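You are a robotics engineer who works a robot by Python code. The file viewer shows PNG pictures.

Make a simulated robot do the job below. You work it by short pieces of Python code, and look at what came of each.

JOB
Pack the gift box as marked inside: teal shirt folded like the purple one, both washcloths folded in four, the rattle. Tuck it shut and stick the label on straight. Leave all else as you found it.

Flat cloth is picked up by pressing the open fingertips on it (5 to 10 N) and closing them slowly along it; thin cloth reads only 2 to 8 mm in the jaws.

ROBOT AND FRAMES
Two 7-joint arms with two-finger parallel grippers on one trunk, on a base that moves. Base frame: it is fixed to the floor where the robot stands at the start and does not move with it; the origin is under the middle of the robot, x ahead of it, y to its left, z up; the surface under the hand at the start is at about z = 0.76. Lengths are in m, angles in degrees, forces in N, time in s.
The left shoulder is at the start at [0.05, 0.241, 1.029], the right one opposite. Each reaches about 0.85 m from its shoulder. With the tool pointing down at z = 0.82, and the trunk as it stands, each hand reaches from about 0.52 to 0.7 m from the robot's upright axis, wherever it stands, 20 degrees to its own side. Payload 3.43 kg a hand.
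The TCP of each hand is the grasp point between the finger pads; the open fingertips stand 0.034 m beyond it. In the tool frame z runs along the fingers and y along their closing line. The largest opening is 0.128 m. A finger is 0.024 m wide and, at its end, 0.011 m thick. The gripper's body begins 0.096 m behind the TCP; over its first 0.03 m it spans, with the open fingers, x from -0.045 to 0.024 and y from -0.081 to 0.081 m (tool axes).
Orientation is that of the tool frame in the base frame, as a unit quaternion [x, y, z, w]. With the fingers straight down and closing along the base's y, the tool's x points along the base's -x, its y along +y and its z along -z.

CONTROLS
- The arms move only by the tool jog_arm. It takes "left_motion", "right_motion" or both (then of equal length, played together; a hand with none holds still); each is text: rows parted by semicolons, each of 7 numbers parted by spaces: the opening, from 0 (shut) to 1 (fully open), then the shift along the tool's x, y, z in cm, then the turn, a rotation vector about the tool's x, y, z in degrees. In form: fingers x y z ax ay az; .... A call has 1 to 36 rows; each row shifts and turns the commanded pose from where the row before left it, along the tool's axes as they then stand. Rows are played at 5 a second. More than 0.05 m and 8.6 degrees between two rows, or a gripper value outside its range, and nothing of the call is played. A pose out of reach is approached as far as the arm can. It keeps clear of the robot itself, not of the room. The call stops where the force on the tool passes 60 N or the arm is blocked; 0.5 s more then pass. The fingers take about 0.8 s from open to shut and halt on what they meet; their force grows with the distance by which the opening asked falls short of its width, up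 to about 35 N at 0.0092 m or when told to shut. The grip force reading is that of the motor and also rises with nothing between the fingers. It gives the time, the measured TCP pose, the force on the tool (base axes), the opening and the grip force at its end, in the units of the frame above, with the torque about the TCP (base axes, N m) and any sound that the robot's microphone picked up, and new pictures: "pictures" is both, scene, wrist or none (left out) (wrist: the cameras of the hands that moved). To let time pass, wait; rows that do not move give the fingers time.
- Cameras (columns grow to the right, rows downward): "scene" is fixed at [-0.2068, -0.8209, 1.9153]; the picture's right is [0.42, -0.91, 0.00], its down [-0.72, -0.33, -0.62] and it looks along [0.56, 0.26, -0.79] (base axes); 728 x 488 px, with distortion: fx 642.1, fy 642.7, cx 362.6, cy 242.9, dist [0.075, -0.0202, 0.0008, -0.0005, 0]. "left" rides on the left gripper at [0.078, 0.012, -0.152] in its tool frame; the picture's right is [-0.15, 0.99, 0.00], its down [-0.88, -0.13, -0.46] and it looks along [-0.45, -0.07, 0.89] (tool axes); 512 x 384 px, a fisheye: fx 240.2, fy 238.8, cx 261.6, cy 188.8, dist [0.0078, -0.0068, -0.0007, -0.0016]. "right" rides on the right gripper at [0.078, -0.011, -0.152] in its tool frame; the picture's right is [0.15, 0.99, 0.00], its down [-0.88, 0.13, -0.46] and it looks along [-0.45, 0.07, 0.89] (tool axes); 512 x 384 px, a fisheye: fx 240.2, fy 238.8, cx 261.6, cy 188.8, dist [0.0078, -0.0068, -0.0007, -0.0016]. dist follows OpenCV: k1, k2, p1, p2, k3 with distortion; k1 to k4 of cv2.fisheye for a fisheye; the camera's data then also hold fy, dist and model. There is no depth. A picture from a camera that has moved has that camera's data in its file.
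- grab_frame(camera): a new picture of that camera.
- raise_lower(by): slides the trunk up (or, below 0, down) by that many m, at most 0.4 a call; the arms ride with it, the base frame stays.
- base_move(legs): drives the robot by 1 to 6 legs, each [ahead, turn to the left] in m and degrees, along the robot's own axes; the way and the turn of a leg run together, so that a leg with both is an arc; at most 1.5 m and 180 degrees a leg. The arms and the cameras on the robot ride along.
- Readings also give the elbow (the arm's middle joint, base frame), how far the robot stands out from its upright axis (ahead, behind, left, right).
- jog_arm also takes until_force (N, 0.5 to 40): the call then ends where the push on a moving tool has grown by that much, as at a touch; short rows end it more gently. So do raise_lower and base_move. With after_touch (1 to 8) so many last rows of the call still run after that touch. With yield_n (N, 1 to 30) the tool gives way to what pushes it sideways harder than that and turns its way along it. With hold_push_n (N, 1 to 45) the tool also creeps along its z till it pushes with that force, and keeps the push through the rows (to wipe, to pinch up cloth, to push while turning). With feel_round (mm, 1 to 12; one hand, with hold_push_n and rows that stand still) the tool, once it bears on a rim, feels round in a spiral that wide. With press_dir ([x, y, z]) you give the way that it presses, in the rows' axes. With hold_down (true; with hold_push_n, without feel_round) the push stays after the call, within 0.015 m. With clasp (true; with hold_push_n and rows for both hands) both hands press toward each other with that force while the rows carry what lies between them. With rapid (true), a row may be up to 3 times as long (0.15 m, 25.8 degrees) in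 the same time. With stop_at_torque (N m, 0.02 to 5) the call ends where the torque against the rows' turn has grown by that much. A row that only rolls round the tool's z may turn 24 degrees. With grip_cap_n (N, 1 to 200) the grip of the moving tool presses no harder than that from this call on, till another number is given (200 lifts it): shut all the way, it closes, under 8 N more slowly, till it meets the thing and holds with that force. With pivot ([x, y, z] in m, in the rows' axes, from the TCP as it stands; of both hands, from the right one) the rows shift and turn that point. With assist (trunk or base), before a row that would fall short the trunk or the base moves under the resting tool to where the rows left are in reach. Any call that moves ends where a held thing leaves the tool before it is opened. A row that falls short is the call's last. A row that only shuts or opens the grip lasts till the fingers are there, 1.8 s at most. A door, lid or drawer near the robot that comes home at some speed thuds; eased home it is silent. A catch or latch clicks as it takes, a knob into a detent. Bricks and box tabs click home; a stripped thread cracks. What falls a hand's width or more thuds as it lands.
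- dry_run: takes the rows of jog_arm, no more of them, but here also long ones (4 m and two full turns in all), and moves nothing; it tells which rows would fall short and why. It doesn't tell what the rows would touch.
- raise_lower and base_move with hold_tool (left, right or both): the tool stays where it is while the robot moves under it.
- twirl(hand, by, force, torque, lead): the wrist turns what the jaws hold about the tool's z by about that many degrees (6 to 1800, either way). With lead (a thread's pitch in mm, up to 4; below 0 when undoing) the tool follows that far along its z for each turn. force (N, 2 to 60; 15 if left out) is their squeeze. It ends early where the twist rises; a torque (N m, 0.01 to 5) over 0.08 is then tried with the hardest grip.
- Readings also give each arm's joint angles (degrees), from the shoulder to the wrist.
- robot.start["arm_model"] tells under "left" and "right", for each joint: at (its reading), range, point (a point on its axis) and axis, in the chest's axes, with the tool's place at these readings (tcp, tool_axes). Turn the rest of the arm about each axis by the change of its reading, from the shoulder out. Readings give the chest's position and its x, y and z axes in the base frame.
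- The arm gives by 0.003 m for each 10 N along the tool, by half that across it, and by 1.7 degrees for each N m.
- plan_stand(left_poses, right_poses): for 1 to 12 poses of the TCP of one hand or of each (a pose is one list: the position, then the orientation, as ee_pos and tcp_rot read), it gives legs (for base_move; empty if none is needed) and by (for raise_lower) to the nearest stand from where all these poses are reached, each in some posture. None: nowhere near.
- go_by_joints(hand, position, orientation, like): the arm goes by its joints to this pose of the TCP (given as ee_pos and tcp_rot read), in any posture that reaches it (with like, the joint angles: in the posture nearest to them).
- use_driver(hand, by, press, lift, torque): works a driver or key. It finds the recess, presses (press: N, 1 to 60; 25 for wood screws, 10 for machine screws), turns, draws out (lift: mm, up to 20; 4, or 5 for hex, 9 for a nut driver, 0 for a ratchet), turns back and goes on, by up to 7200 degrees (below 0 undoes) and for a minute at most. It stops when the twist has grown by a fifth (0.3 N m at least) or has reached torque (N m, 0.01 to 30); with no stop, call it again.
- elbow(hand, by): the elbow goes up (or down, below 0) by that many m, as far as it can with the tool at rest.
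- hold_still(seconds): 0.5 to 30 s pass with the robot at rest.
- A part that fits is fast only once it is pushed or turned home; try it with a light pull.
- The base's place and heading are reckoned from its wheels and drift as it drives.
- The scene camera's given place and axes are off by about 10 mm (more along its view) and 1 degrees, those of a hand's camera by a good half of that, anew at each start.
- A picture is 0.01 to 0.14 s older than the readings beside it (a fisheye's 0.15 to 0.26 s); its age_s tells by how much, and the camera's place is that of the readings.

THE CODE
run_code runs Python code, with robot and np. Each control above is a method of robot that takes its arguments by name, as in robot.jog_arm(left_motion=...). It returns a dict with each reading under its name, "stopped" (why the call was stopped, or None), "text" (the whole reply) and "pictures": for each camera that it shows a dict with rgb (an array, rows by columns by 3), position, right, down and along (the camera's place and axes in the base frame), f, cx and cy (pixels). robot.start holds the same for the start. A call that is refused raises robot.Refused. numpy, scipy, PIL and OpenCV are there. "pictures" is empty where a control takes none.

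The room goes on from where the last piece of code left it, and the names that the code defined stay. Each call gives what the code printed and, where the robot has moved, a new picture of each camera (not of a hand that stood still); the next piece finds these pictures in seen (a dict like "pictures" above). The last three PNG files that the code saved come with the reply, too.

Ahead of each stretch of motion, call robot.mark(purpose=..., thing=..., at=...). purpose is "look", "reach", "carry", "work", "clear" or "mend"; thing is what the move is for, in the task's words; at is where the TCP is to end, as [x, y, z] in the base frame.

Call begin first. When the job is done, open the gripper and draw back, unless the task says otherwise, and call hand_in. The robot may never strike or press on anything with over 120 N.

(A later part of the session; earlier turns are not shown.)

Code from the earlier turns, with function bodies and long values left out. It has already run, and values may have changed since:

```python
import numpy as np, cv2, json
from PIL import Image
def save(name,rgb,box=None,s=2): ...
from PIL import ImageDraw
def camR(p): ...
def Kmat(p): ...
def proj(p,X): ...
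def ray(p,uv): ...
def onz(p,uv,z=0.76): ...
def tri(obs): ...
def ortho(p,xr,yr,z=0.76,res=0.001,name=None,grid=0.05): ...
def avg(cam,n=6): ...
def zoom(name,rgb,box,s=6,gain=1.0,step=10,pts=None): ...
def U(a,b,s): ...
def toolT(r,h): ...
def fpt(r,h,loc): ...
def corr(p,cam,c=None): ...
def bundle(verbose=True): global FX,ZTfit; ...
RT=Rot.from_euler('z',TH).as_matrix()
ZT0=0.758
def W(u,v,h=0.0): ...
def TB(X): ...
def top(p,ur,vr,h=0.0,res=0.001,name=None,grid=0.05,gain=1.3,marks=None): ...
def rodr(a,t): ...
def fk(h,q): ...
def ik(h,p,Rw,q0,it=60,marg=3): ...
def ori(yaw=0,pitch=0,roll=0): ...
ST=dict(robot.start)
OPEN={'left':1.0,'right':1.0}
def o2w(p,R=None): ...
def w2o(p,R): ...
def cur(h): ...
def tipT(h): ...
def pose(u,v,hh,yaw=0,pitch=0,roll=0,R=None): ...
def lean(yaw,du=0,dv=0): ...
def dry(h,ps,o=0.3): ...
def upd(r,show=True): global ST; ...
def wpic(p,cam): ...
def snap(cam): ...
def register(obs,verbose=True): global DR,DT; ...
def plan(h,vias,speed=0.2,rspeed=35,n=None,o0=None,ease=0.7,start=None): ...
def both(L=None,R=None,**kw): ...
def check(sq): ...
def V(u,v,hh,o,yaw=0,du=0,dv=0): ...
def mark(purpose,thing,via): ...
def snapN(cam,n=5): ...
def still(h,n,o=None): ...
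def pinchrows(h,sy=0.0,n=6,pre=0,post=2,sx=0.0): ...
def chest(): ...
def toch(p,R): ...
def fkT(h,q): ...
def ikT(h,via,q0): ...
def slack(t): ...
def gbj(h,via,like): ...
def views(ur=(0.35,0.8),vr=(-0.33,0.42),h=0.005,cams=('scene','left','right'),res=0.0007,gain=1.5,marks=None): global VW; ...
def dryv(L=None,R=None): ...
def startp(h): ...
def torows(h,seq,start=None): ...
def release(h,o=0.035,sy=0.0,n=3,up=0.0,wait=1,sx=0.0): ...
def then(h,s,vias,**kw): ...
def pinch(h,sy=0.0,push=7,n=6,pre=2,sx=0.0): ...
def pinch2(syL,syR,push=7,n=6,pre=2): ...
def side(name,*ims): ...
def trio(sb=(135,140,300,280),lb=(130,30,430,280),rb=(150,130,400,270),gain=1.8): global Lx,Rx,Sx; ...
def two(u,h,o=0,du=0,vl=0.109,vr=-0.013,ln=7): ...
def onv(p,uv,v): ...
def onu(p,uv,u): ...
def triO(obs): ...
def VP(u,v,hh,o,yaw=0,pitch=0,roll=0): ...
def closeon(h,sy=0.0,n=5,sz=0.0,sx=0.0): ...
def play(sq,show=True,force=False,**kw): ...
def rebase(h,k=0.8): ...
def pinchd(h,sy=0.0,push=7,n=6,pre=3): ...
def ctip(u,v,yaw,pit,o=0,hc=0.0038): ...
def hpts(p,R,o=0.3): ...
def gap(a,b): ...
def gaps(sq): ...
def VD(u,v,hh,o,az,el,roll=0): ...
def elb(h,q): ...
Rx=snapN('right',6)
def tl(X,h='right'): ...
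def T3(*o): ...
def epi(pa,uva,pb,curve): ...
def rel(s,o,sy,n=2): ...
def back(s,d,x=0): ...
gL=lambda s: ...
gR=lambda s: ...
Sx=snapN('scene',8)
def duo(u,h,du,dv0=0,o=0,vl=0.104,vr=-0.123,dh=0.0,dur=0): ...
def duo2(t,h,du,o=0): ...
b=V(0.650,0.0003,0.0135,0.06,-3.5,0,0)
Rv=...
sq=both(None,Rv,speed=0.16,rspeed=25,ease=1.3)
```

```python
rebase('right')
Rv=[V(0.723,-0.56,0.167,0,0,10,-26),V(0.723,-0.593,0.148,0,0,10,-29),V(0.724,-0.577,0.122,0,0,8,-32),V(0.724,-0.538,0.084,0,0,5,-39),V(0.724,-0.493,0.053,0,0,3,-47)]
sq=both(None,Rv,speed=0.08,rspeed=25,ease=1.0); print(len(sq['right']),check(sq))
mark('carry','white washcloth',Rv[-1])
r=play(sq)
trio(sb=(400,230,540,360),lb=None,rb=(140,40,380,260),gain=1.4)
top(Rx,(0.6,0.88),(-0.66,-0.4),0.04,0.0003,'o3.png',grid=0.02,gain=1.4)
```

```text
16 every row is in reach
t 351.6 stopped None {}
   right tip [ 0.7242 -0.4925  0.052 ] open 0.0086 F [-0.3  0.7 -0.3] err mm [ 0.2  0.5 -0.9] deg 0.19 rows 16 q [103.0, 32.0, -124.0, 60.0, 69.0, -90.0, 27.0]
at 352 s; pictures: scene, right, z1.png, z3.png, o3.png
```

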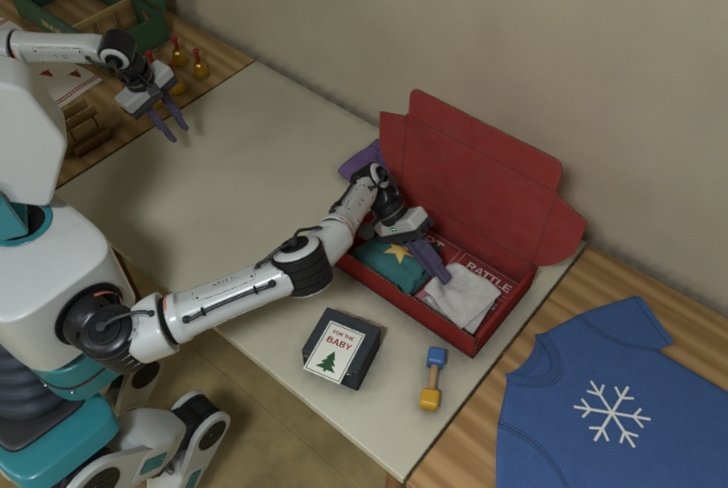

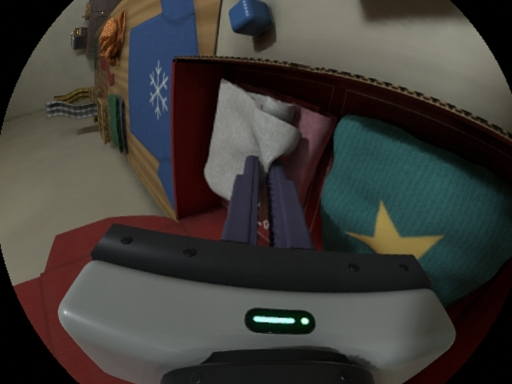

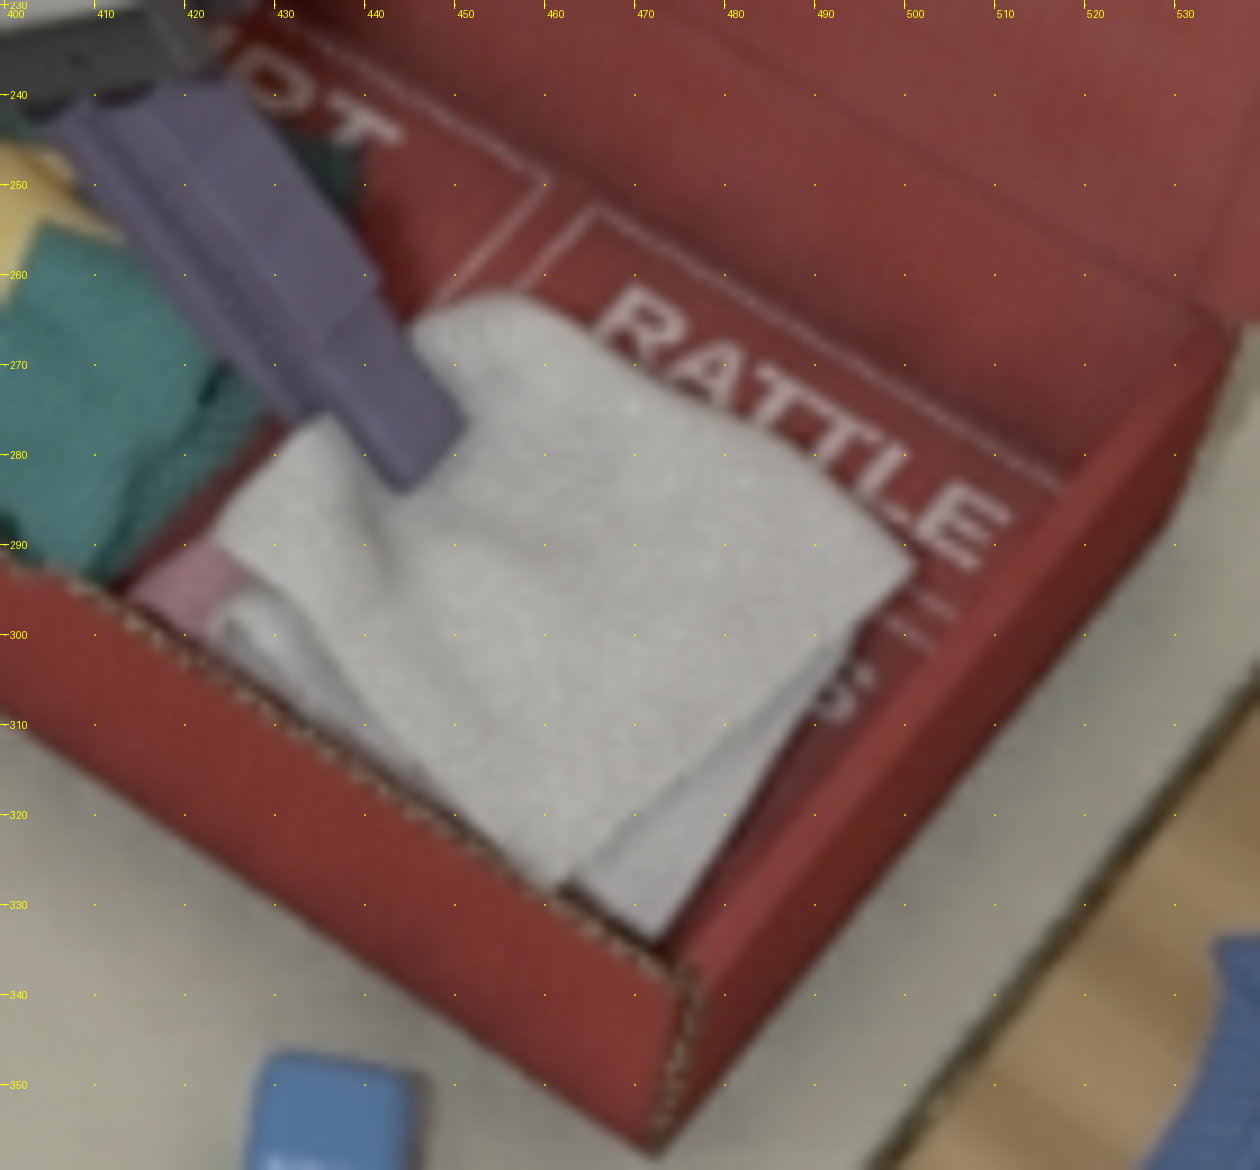

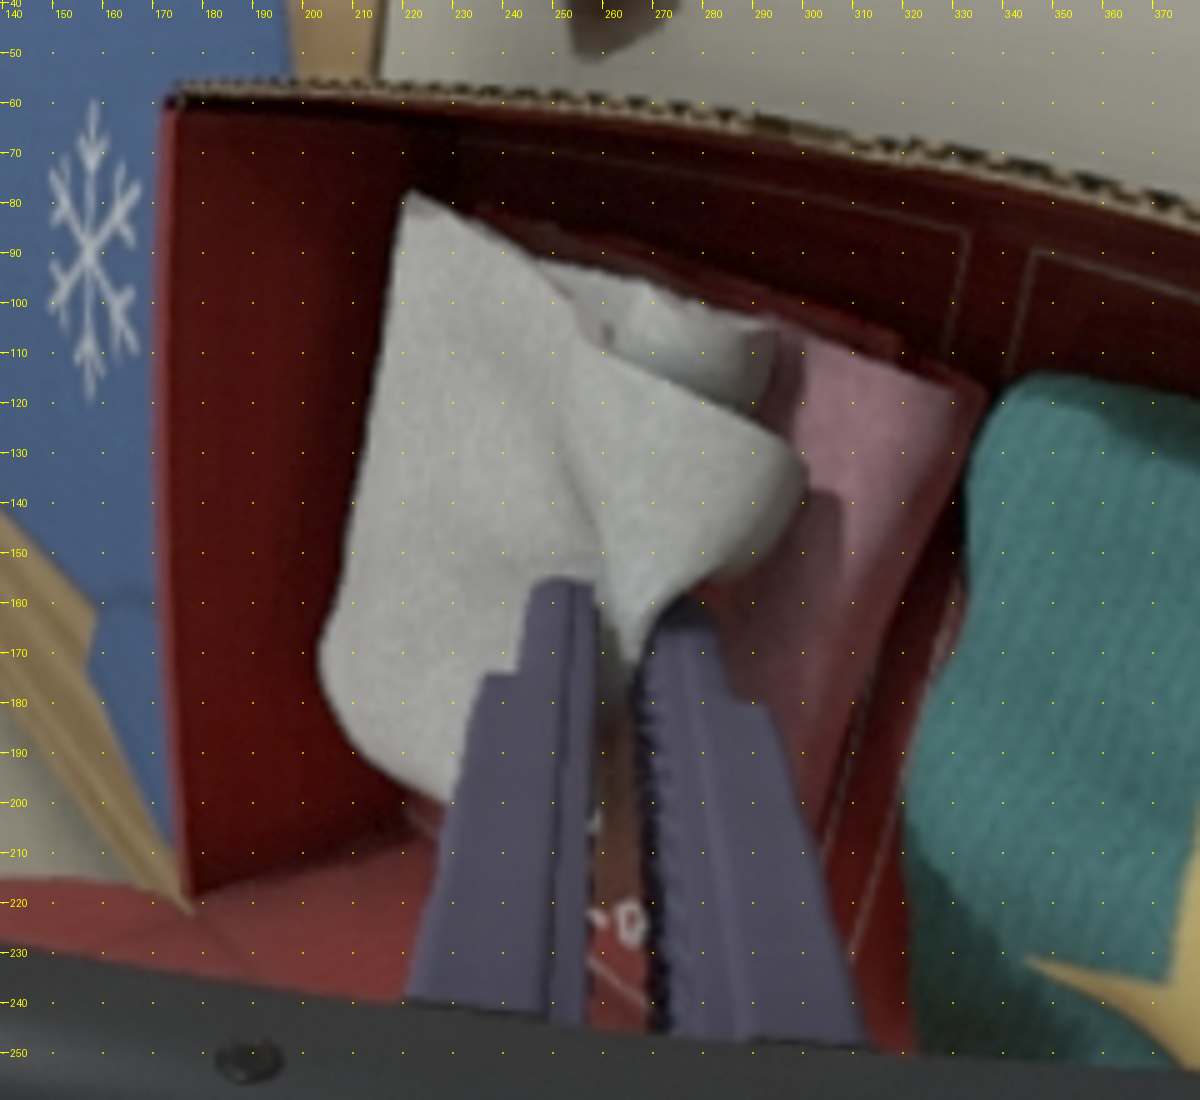

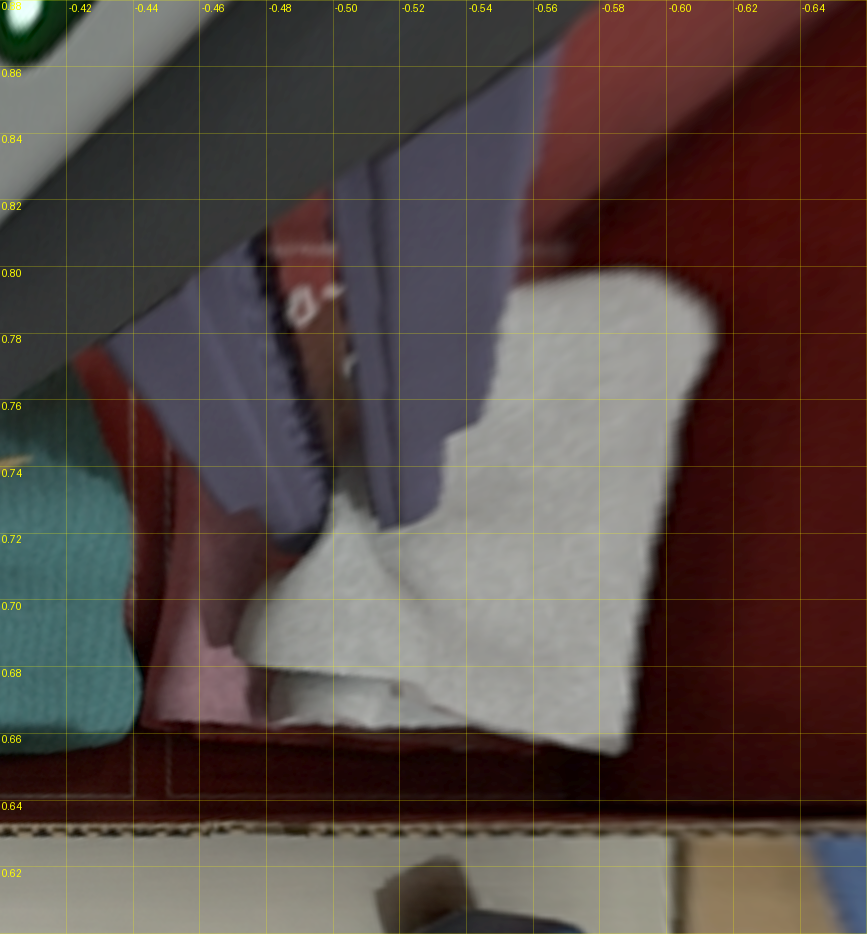

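```python
Sx=snapN('scene',6)
zoom('z1.png',Sx['rgb'],(405,335,465,420),14,1.2,step=5)
top(Sx,(0.44,0.66),(-0.68,-0.5),0.018,0.0002,'o1.png',grid=0.02,gain=1.2)
zoom('z3.png',Rx['rgb'],(210,0,300,60),12,1.3,step=5)
```

```text
at 352 s; pictures: z1.png, o1.png, z3.png
```

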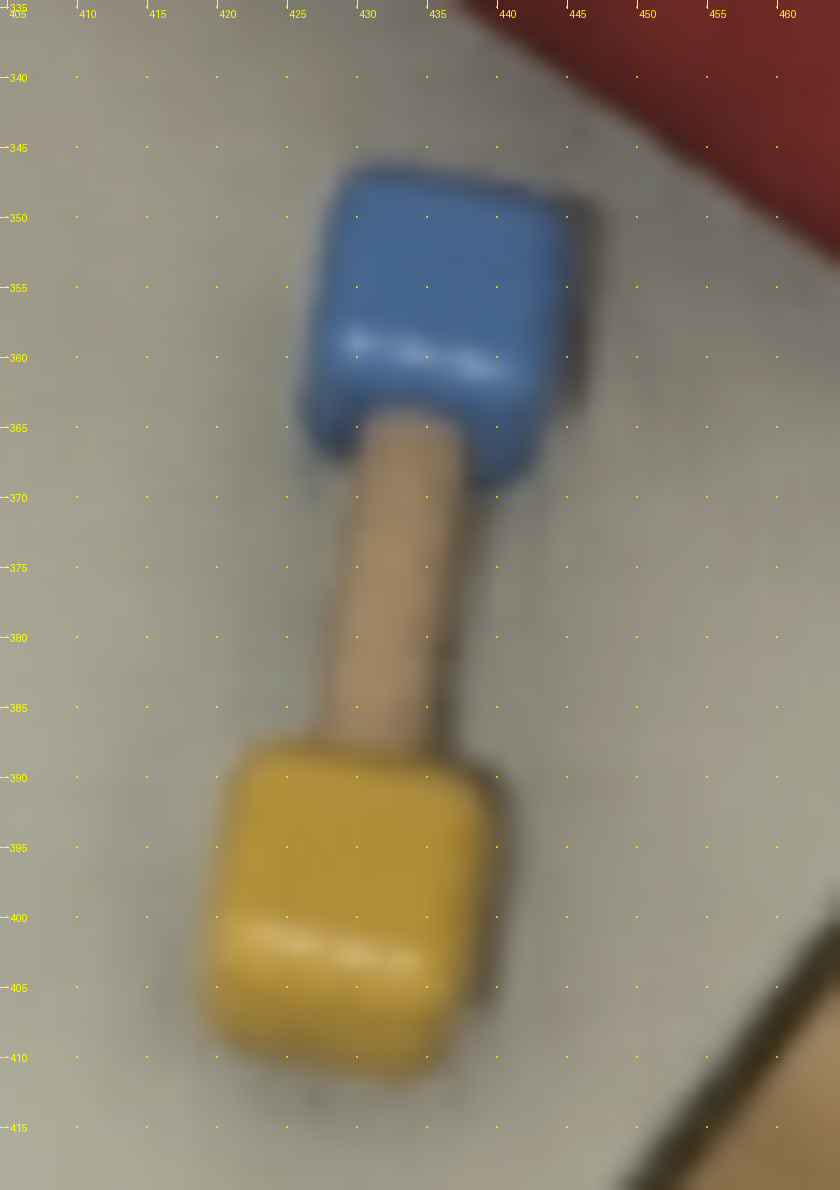

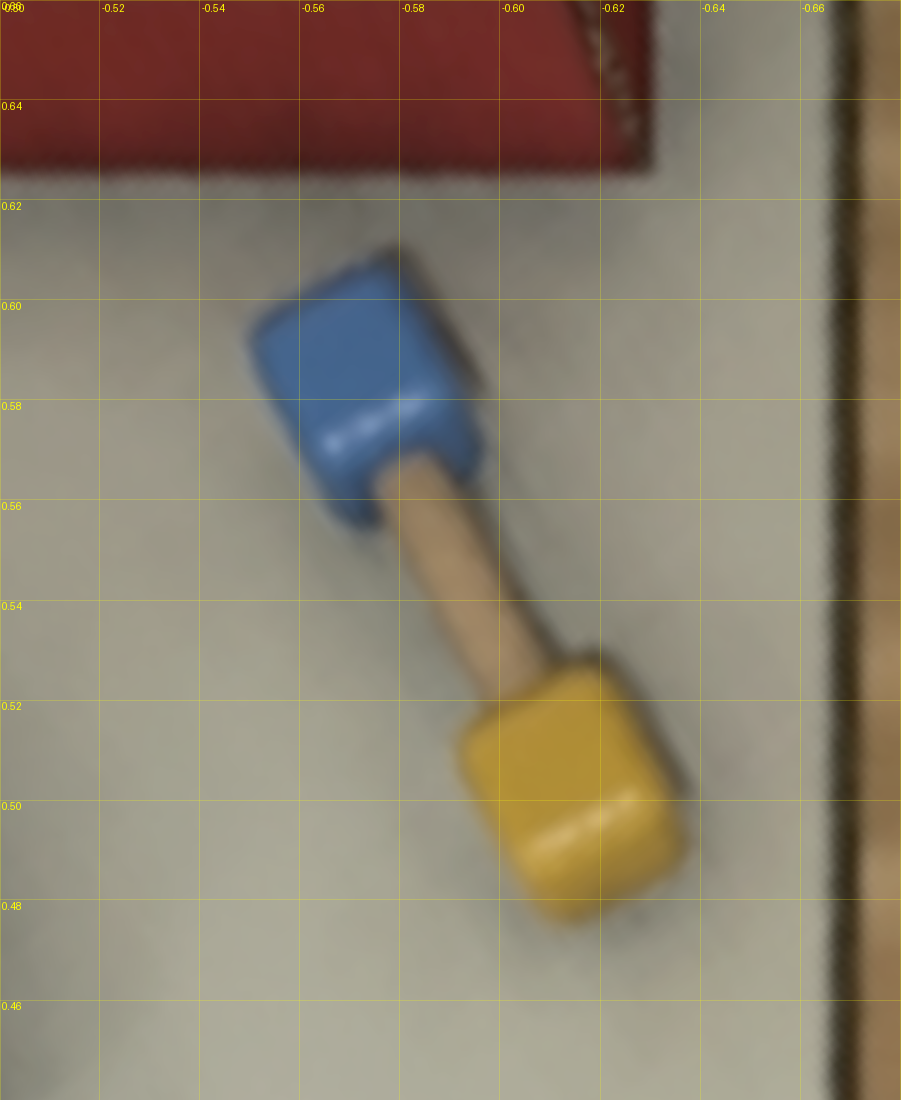

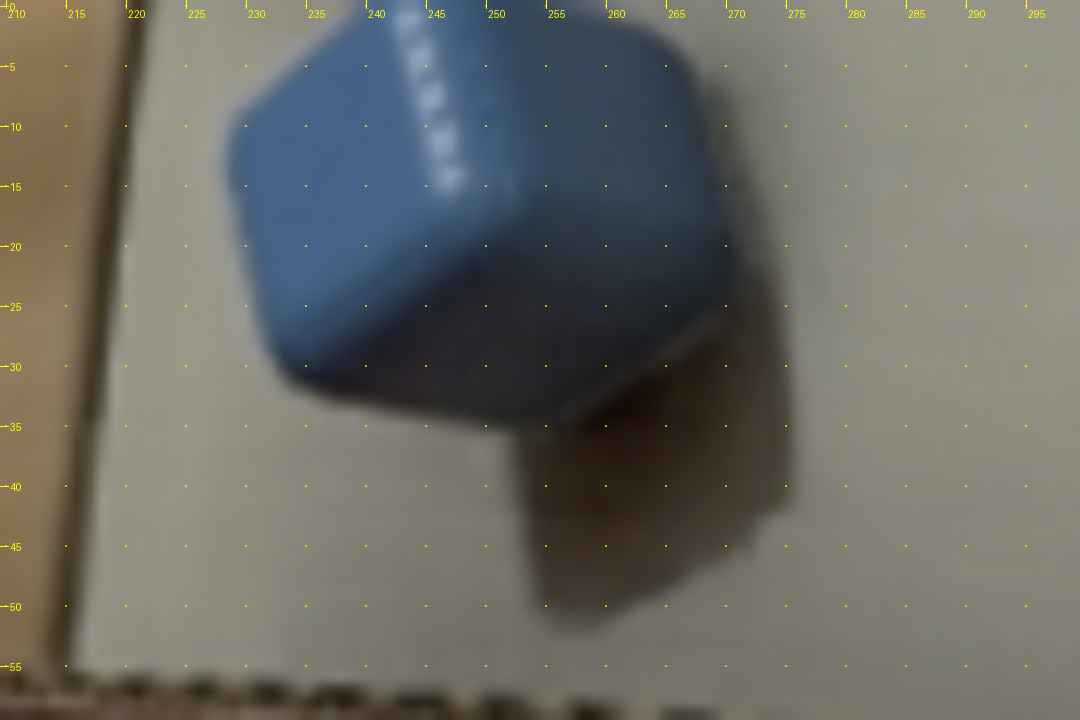

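```python
print({k:TB(v).round(4).ravel().tolist() for k,v in FX.items()})
Sx=snapN('scene',10)
zoom('z1.png',Sx['rgb'],(365,80,480,205),10,1.5,step=10)
zoom('z2.png',Sx['rgb'],(490,145,600,280),10,1.5,step=10)
def face(p,vr,hr,u,res,name,gain=1.5,grid=0.02):
    vs=np.arange(vr[1],vr[0],-res); hs=np.arange(hr[1],hr[0],-res); Vv,H=np.meshgrid(vs,hs)
    X=np.stack([np.full(Vv.size,u),Vv.ravel(),np.zeros(Vv.size)],1)@RT.T+np.c_[np.zeros((Vv.size,2)),ZT0+H.ravel()]
    uv=proj(p,X).astype(np.float32)
    im=cv2.remap(p['rgb'],uv[:,0].reshape(Vv.shape),uv[:,1].reshape(Vv.shape),cv2.INTER_CUBIC)
    I=Image.fromarray(np.clip(255*(im/255.)**(1/gain),0,255).astype(np.uint8)); D=ImageDraw.Draw(I,'RGBA')
    for g in np.arange(np.ceil(hr[0]/grid)*grid,hr[1],grid):
        r=(hr[1]-g)/res; D.line([(0,r),(I.width,r)],fill=(255,255,0,50)); D.text((2,r),f'{g:.2f}',fill=(255,255,0,255))
    for g in np.arange(np.ceil(vr[0]/grid)*grid,vr[1],grid):
        c=(vr[1]-g)/res; D.line([(c,0),(c,I.height)],fill=(255,255,0,50)); D.text((c+2,2),f'{g:.2f}',fill=(255,255,0,255))
    I.save(name)
face(Sx,(-0.71,-0.18),(0.04,0.40),0.857,0.0004,'z3.png')
```

```text
{'hemL': [0.4089, 0.165, 0.0036], 'hemR': [0.4078, -0.0732, 0.0028], 'colL': [0.7456, 0.0905, 0.0028], 'colR': [0.7461, 0.0004, 0.0027], 'cufR1': [0.4799, -0.2694, 0.0029], 'cufR2': [0.5111, -0.2969, 0.0033], 'cufL1': [0.4813, 0.3635, 0.003], 'pitL': [0.5936, 0.1842, 0.0032], 'tabR': [0.3587, -0.6617, 0.0003], 'tabL': [0.3613, 0.4122, -0.0001], 'boxFLb': [0.635, -0.2609, 0.0013], 'boxFRb': [0.6361, -0.6268, 0.0002], 'boxFLt': [0.6354, -0.2598, 0.0783], 'boxBRt': [0.8554, -0.6189, 0.0802], 'markT': [0.8463, -0.4553, 0.0043], 'labFR': [0.507, -0.4526, 0.0745], 'dispFR': [0.539, -0.4643, 0.0676], 'dispFL': [0.5086, -0.3523, 0.0716]}
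at 352 s; pictures: z1.png, z2.png, z3.png
```

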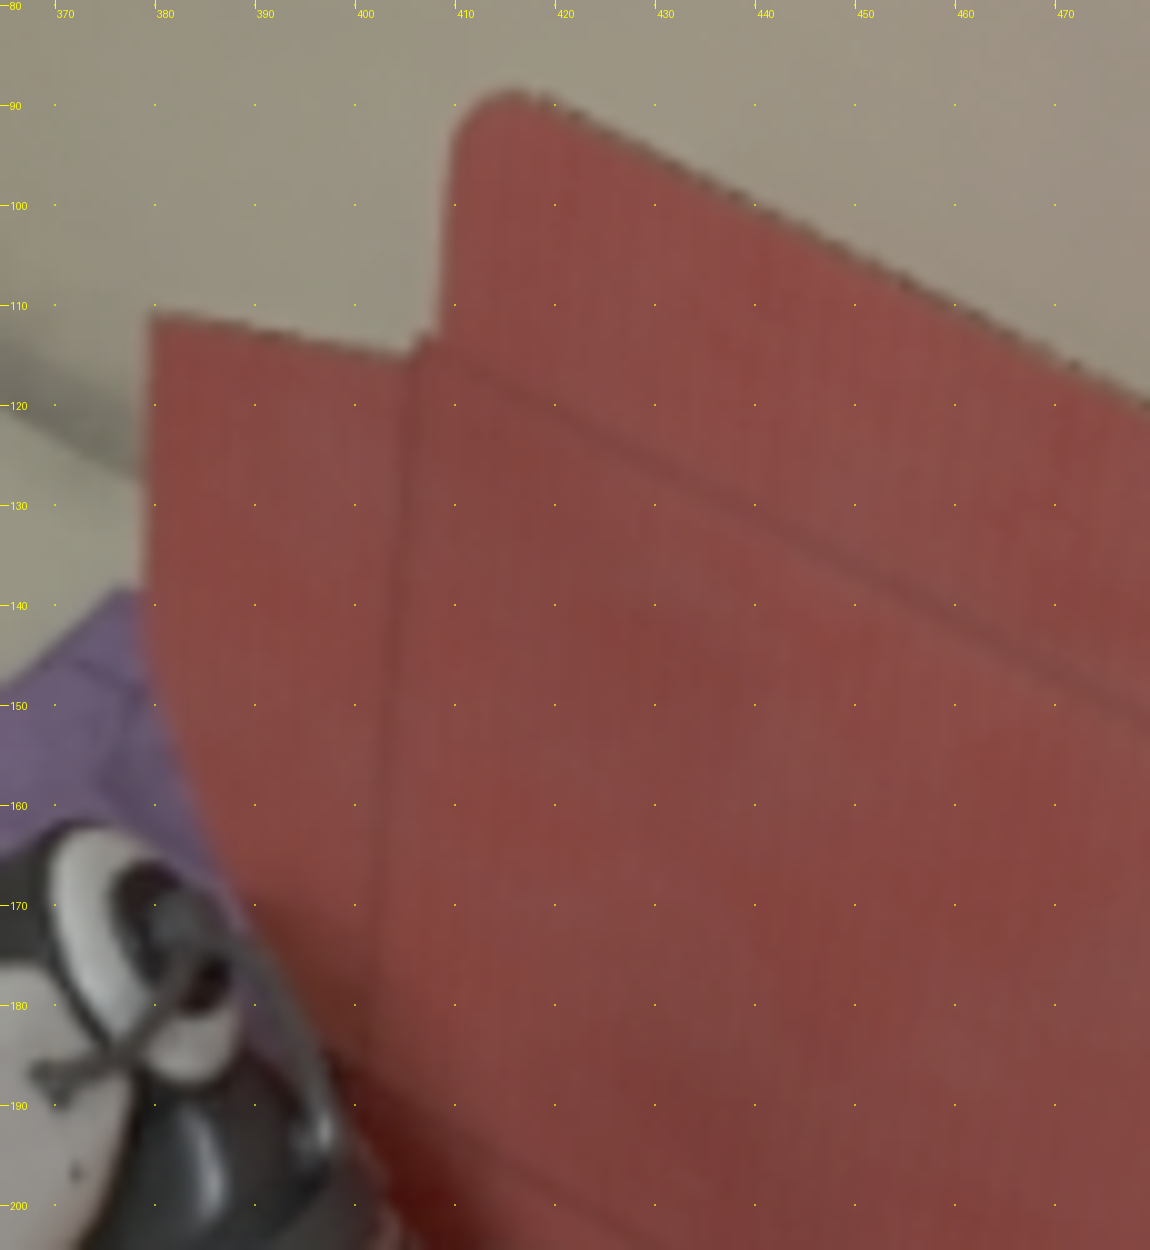

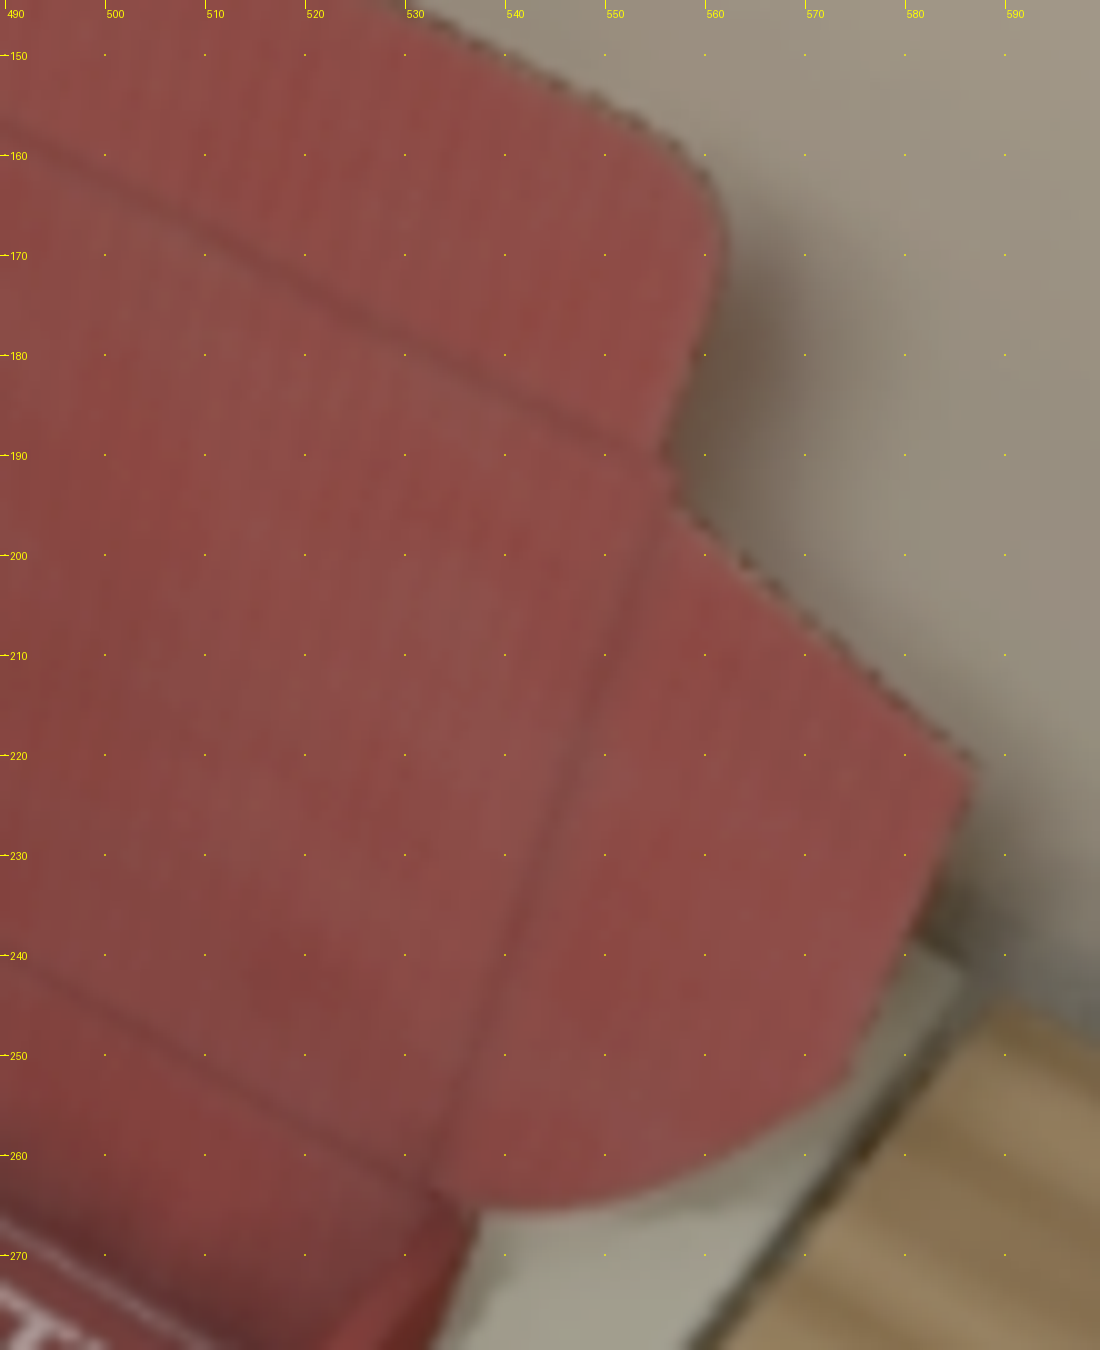

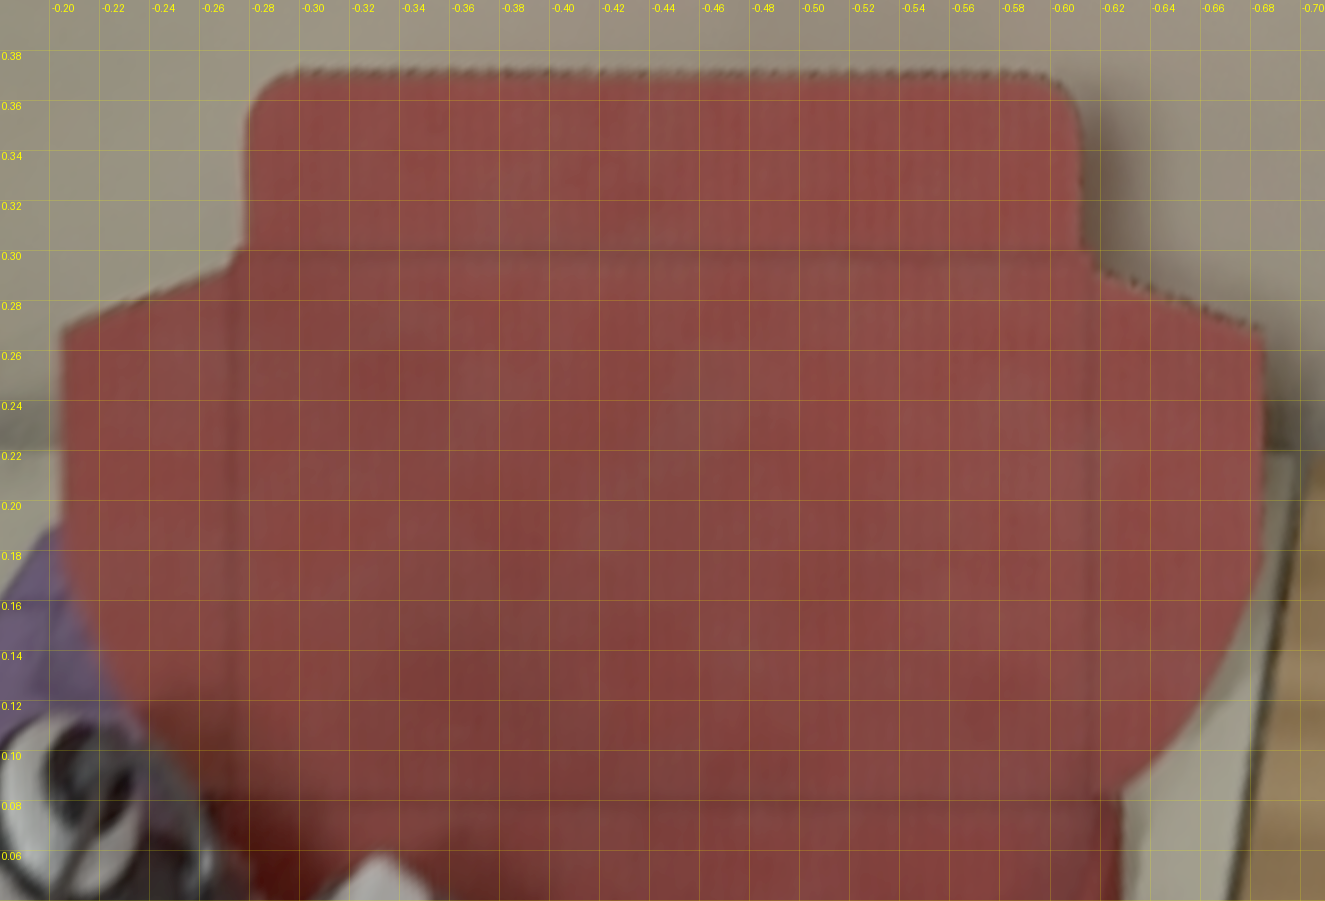

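```python
print(ST.keys() if hasattr(ST,'keys') else ST)
print(OPEN, )
print(tipT('left'),tipT('right'))
```

```text
dict_keys(['stopped', 'text', 'time', 'left_ee_pos', 'left_tcp_rot', 'left_wrist_force', 'left_wrist_torque', 'left_opening', 'left_grasp_force', 'left_joint angles', 'left_elbow', 'right_ee_pos', 'right_tcp_rot', 'right_wrist_force', 'right_wrist_torque', 'right_opening', 'right_grasp_force', 'right_joint angles', 'right_elbow', 'trunk travel left (down, up)', 'robot x, y, heading', 'stands out', 'chest position', 'chest axes', 'pictures', 'arm_model', "left joints allow a turn about the tool's z of", "right joints allow a turn about the tool's z of", 'left_mean force', 'right_mean force'])
{'left': 0.234375, 'right': 0.0}
[0.631086   0.2194305  0.12079856] [ 0.72415878 -0.49247312  0.05197811]
at 352 s; pictures: none, as the robot has not moved
```

```python
from PIL import Image
S=snapN('scene',5); R_=snapN('right',3)
Image.fromarray(np.clip(S['rgb'],0,255).astype(np.uint8)).resize((1456,976),Image.LANCZOS).save('s.png')
Image.fromarray(np.clip(R_['rgb'].astype(float)*1.4,0,255).astype(np.uint8)).resize((1024,768),Image.LANCZOS).save('r.png')
```

```text
at 352 s; pictures: s.png, r.png
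```

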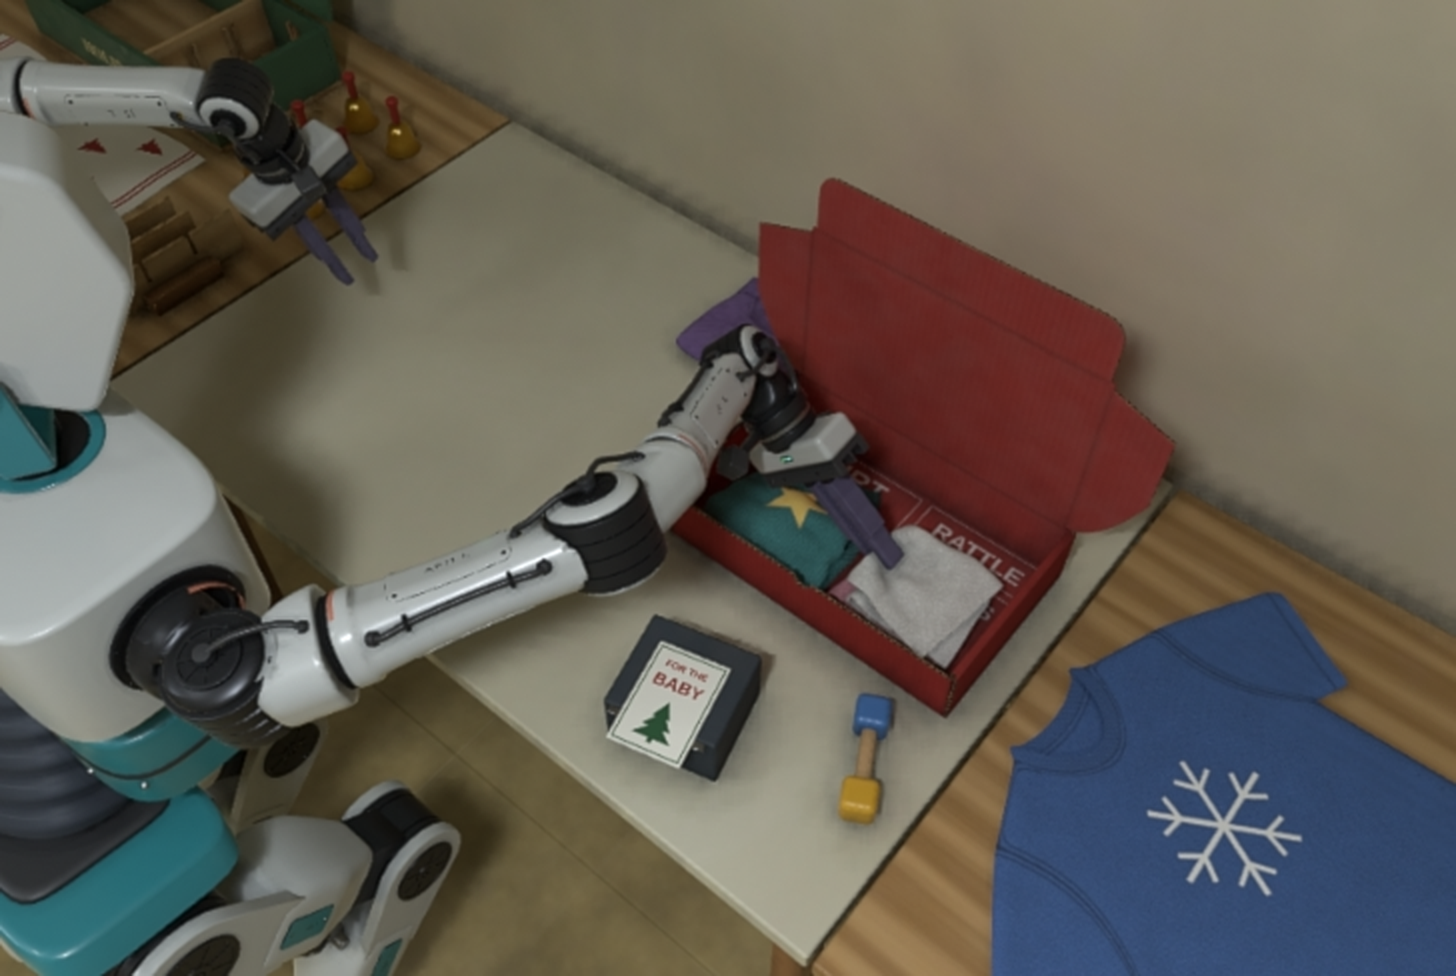

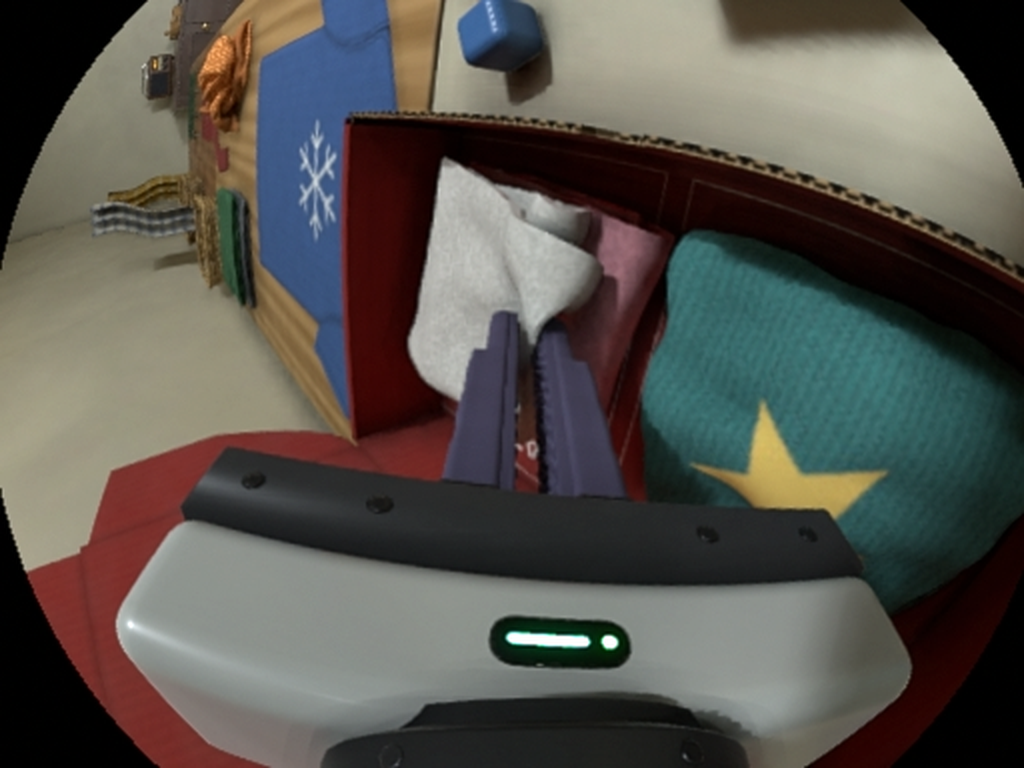

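```python
s=plan('right',[V(0.727,-0.489,0.05,0,0,3,-47)],n=2)
s=rel(s,0.024,-0.007)
s=then('right',s,[back(s,0.04),V(0.69,-0.44,0.125,0.034,6,10,-34)],speed=0.14)
print(len(s))
mark('clear','white washcloth',V(0.69,-0.44,0.125,0.034,6,10,-34))
r=play({'right':s})
Sx=snapN('scene',4); Rx=snapN('right',3)
zoom('z1.png',Sx['rgb'],(320,200,560,380),5,1.5)
zoom('z2.png',Rx['rgb'],(100,30,420,280),4,1.6)
```

```text
12
t 354.5 stopped None {}
   right tip [ 0.6896 -0.4381  0.1272] open 0.0335 F [ 0.1 -0.3  0.7] err mm [-0.6  1.9  2.1] deg 0.3 rows 12 q [117.0, 44.0, -118.0, 82.0, 76.0, -95.0, 26.0]
at 354 s; pictures: scene, right, z1.png, z2.png
```

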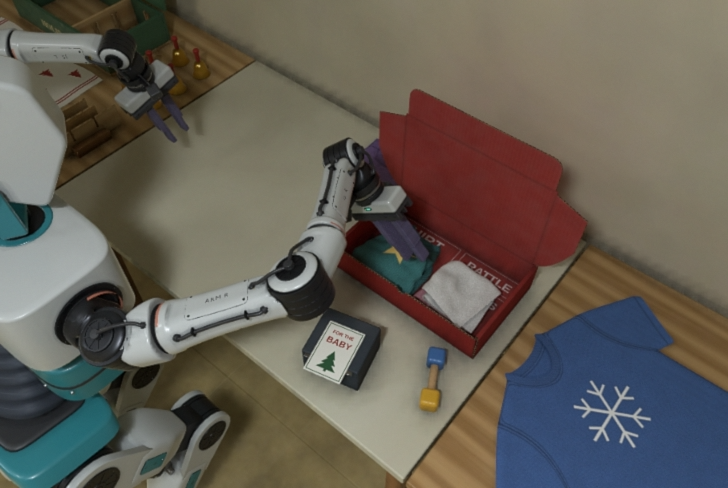

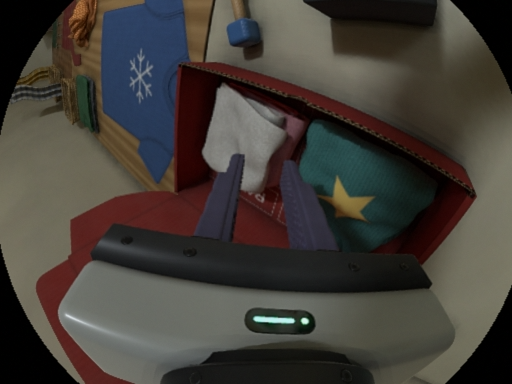

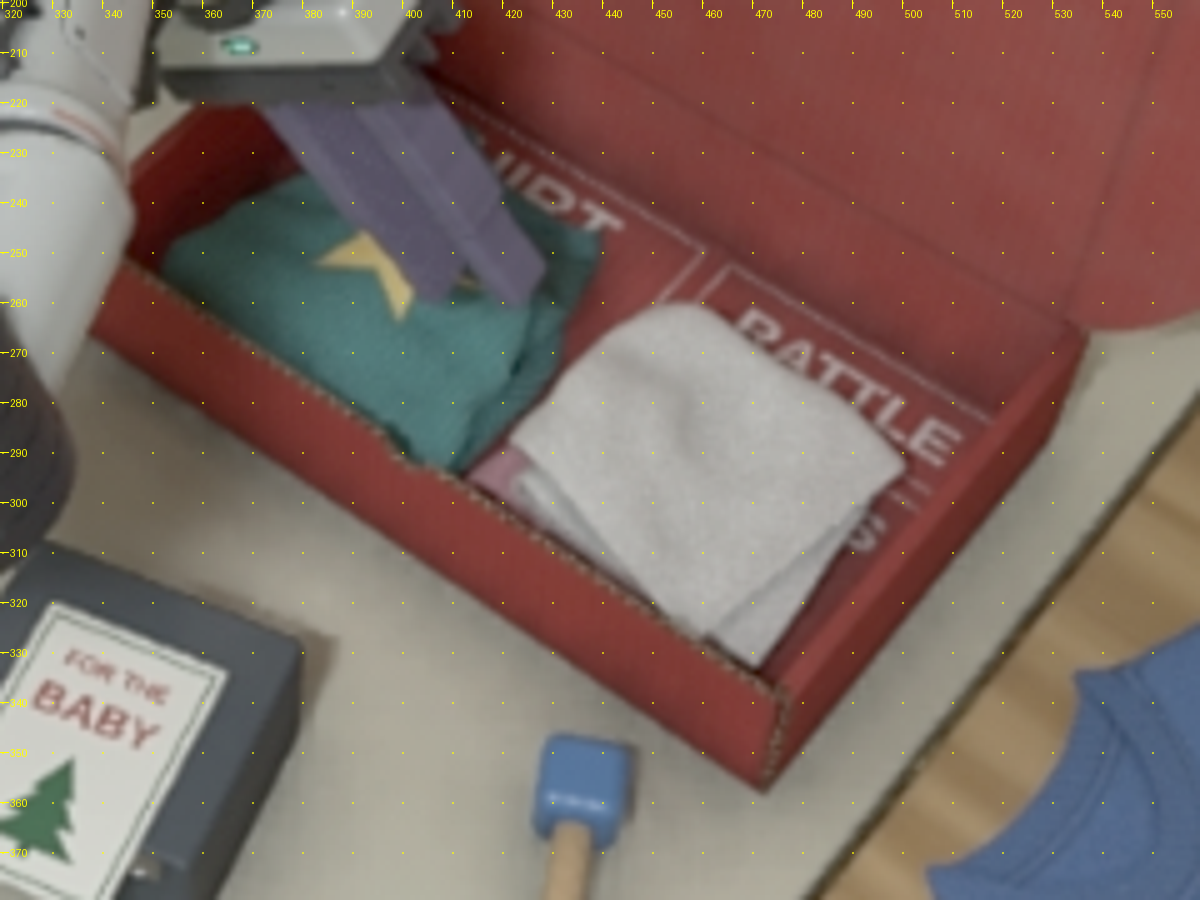

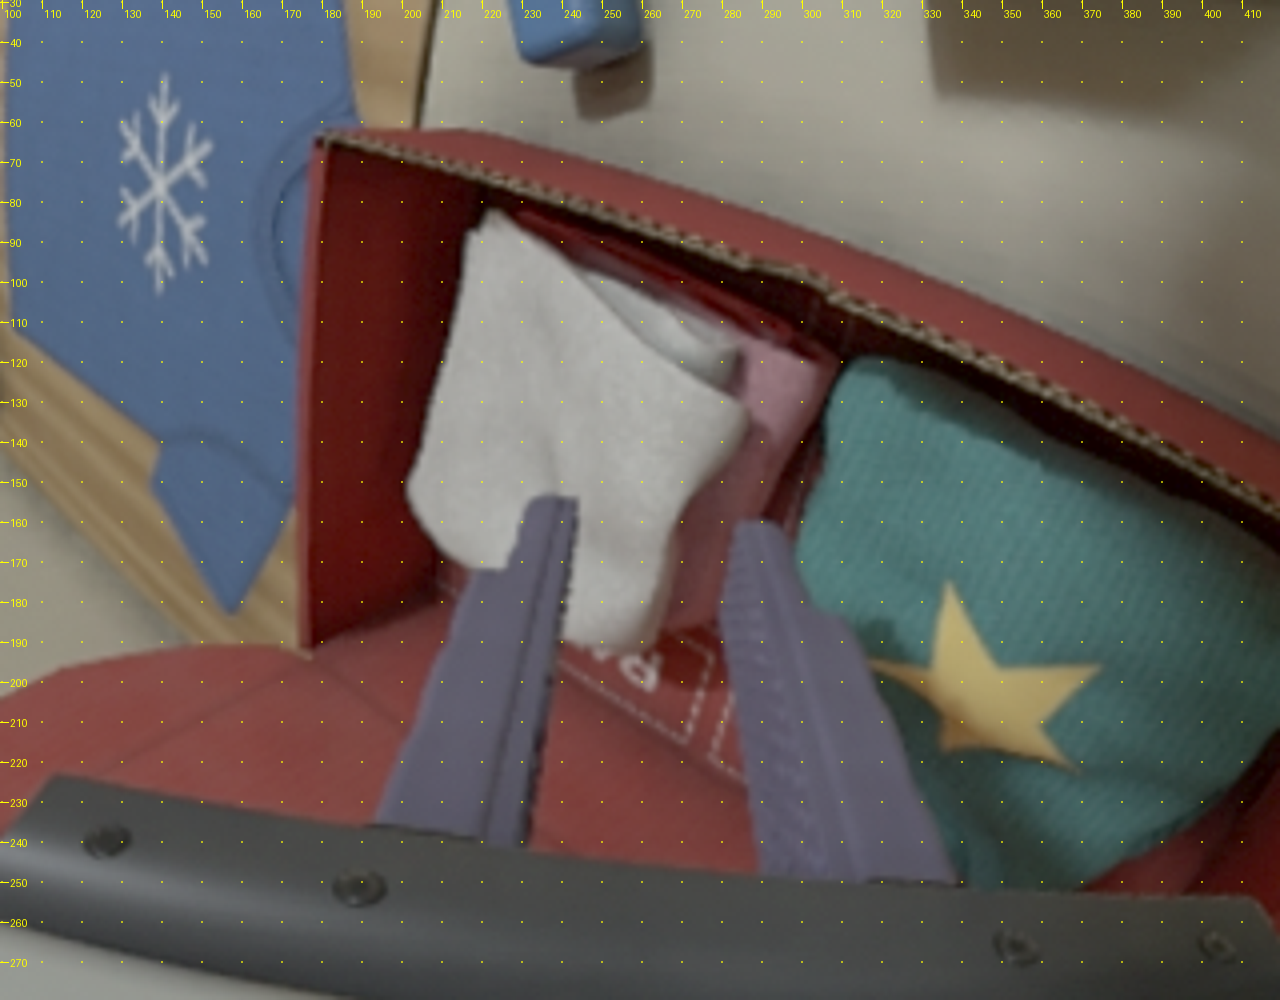

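```python
T3((Sx,(500,292)),(Rx,(202,153)))
T3((Sx,(458,260)),(Rx,(254,192)))
T3((Sx,(422,287)),(Rx,(286,131)))
T3((Sx,(470,333)),(Rx,(222,82)))
top(Sx,(0.46,0.64),(-0.68,-0.52),0.018,0.0002,'o1.png',grid=0.02,gain=1.4)
top(Rx,(0.62,0.87),(-0.64,-0.42),0.04,0.0003,'o2.png',grid=0.02,gain=1.6)
print(ST['stands out'],ST['trunk travel left (down, up)'],ST['robot x, y, heading'])
```

```text
[ 0.7738 -0.5957  0.0492] [0.4 0.5]
[ 0.7832 -0.4837  0.0534] [0.9 1.4]
[ 0.6808 -0.4634  0.0492] [0.5 0.8]
[ 0.6626 -0.596   0.0252] [2.  2.7]
[0.595, 0.28, 0.521, 0.517] [-0.196, 0.205] [0.1204, -0.0157, -15.3]
at 354 s; pictures: o1.png, o2.png
```

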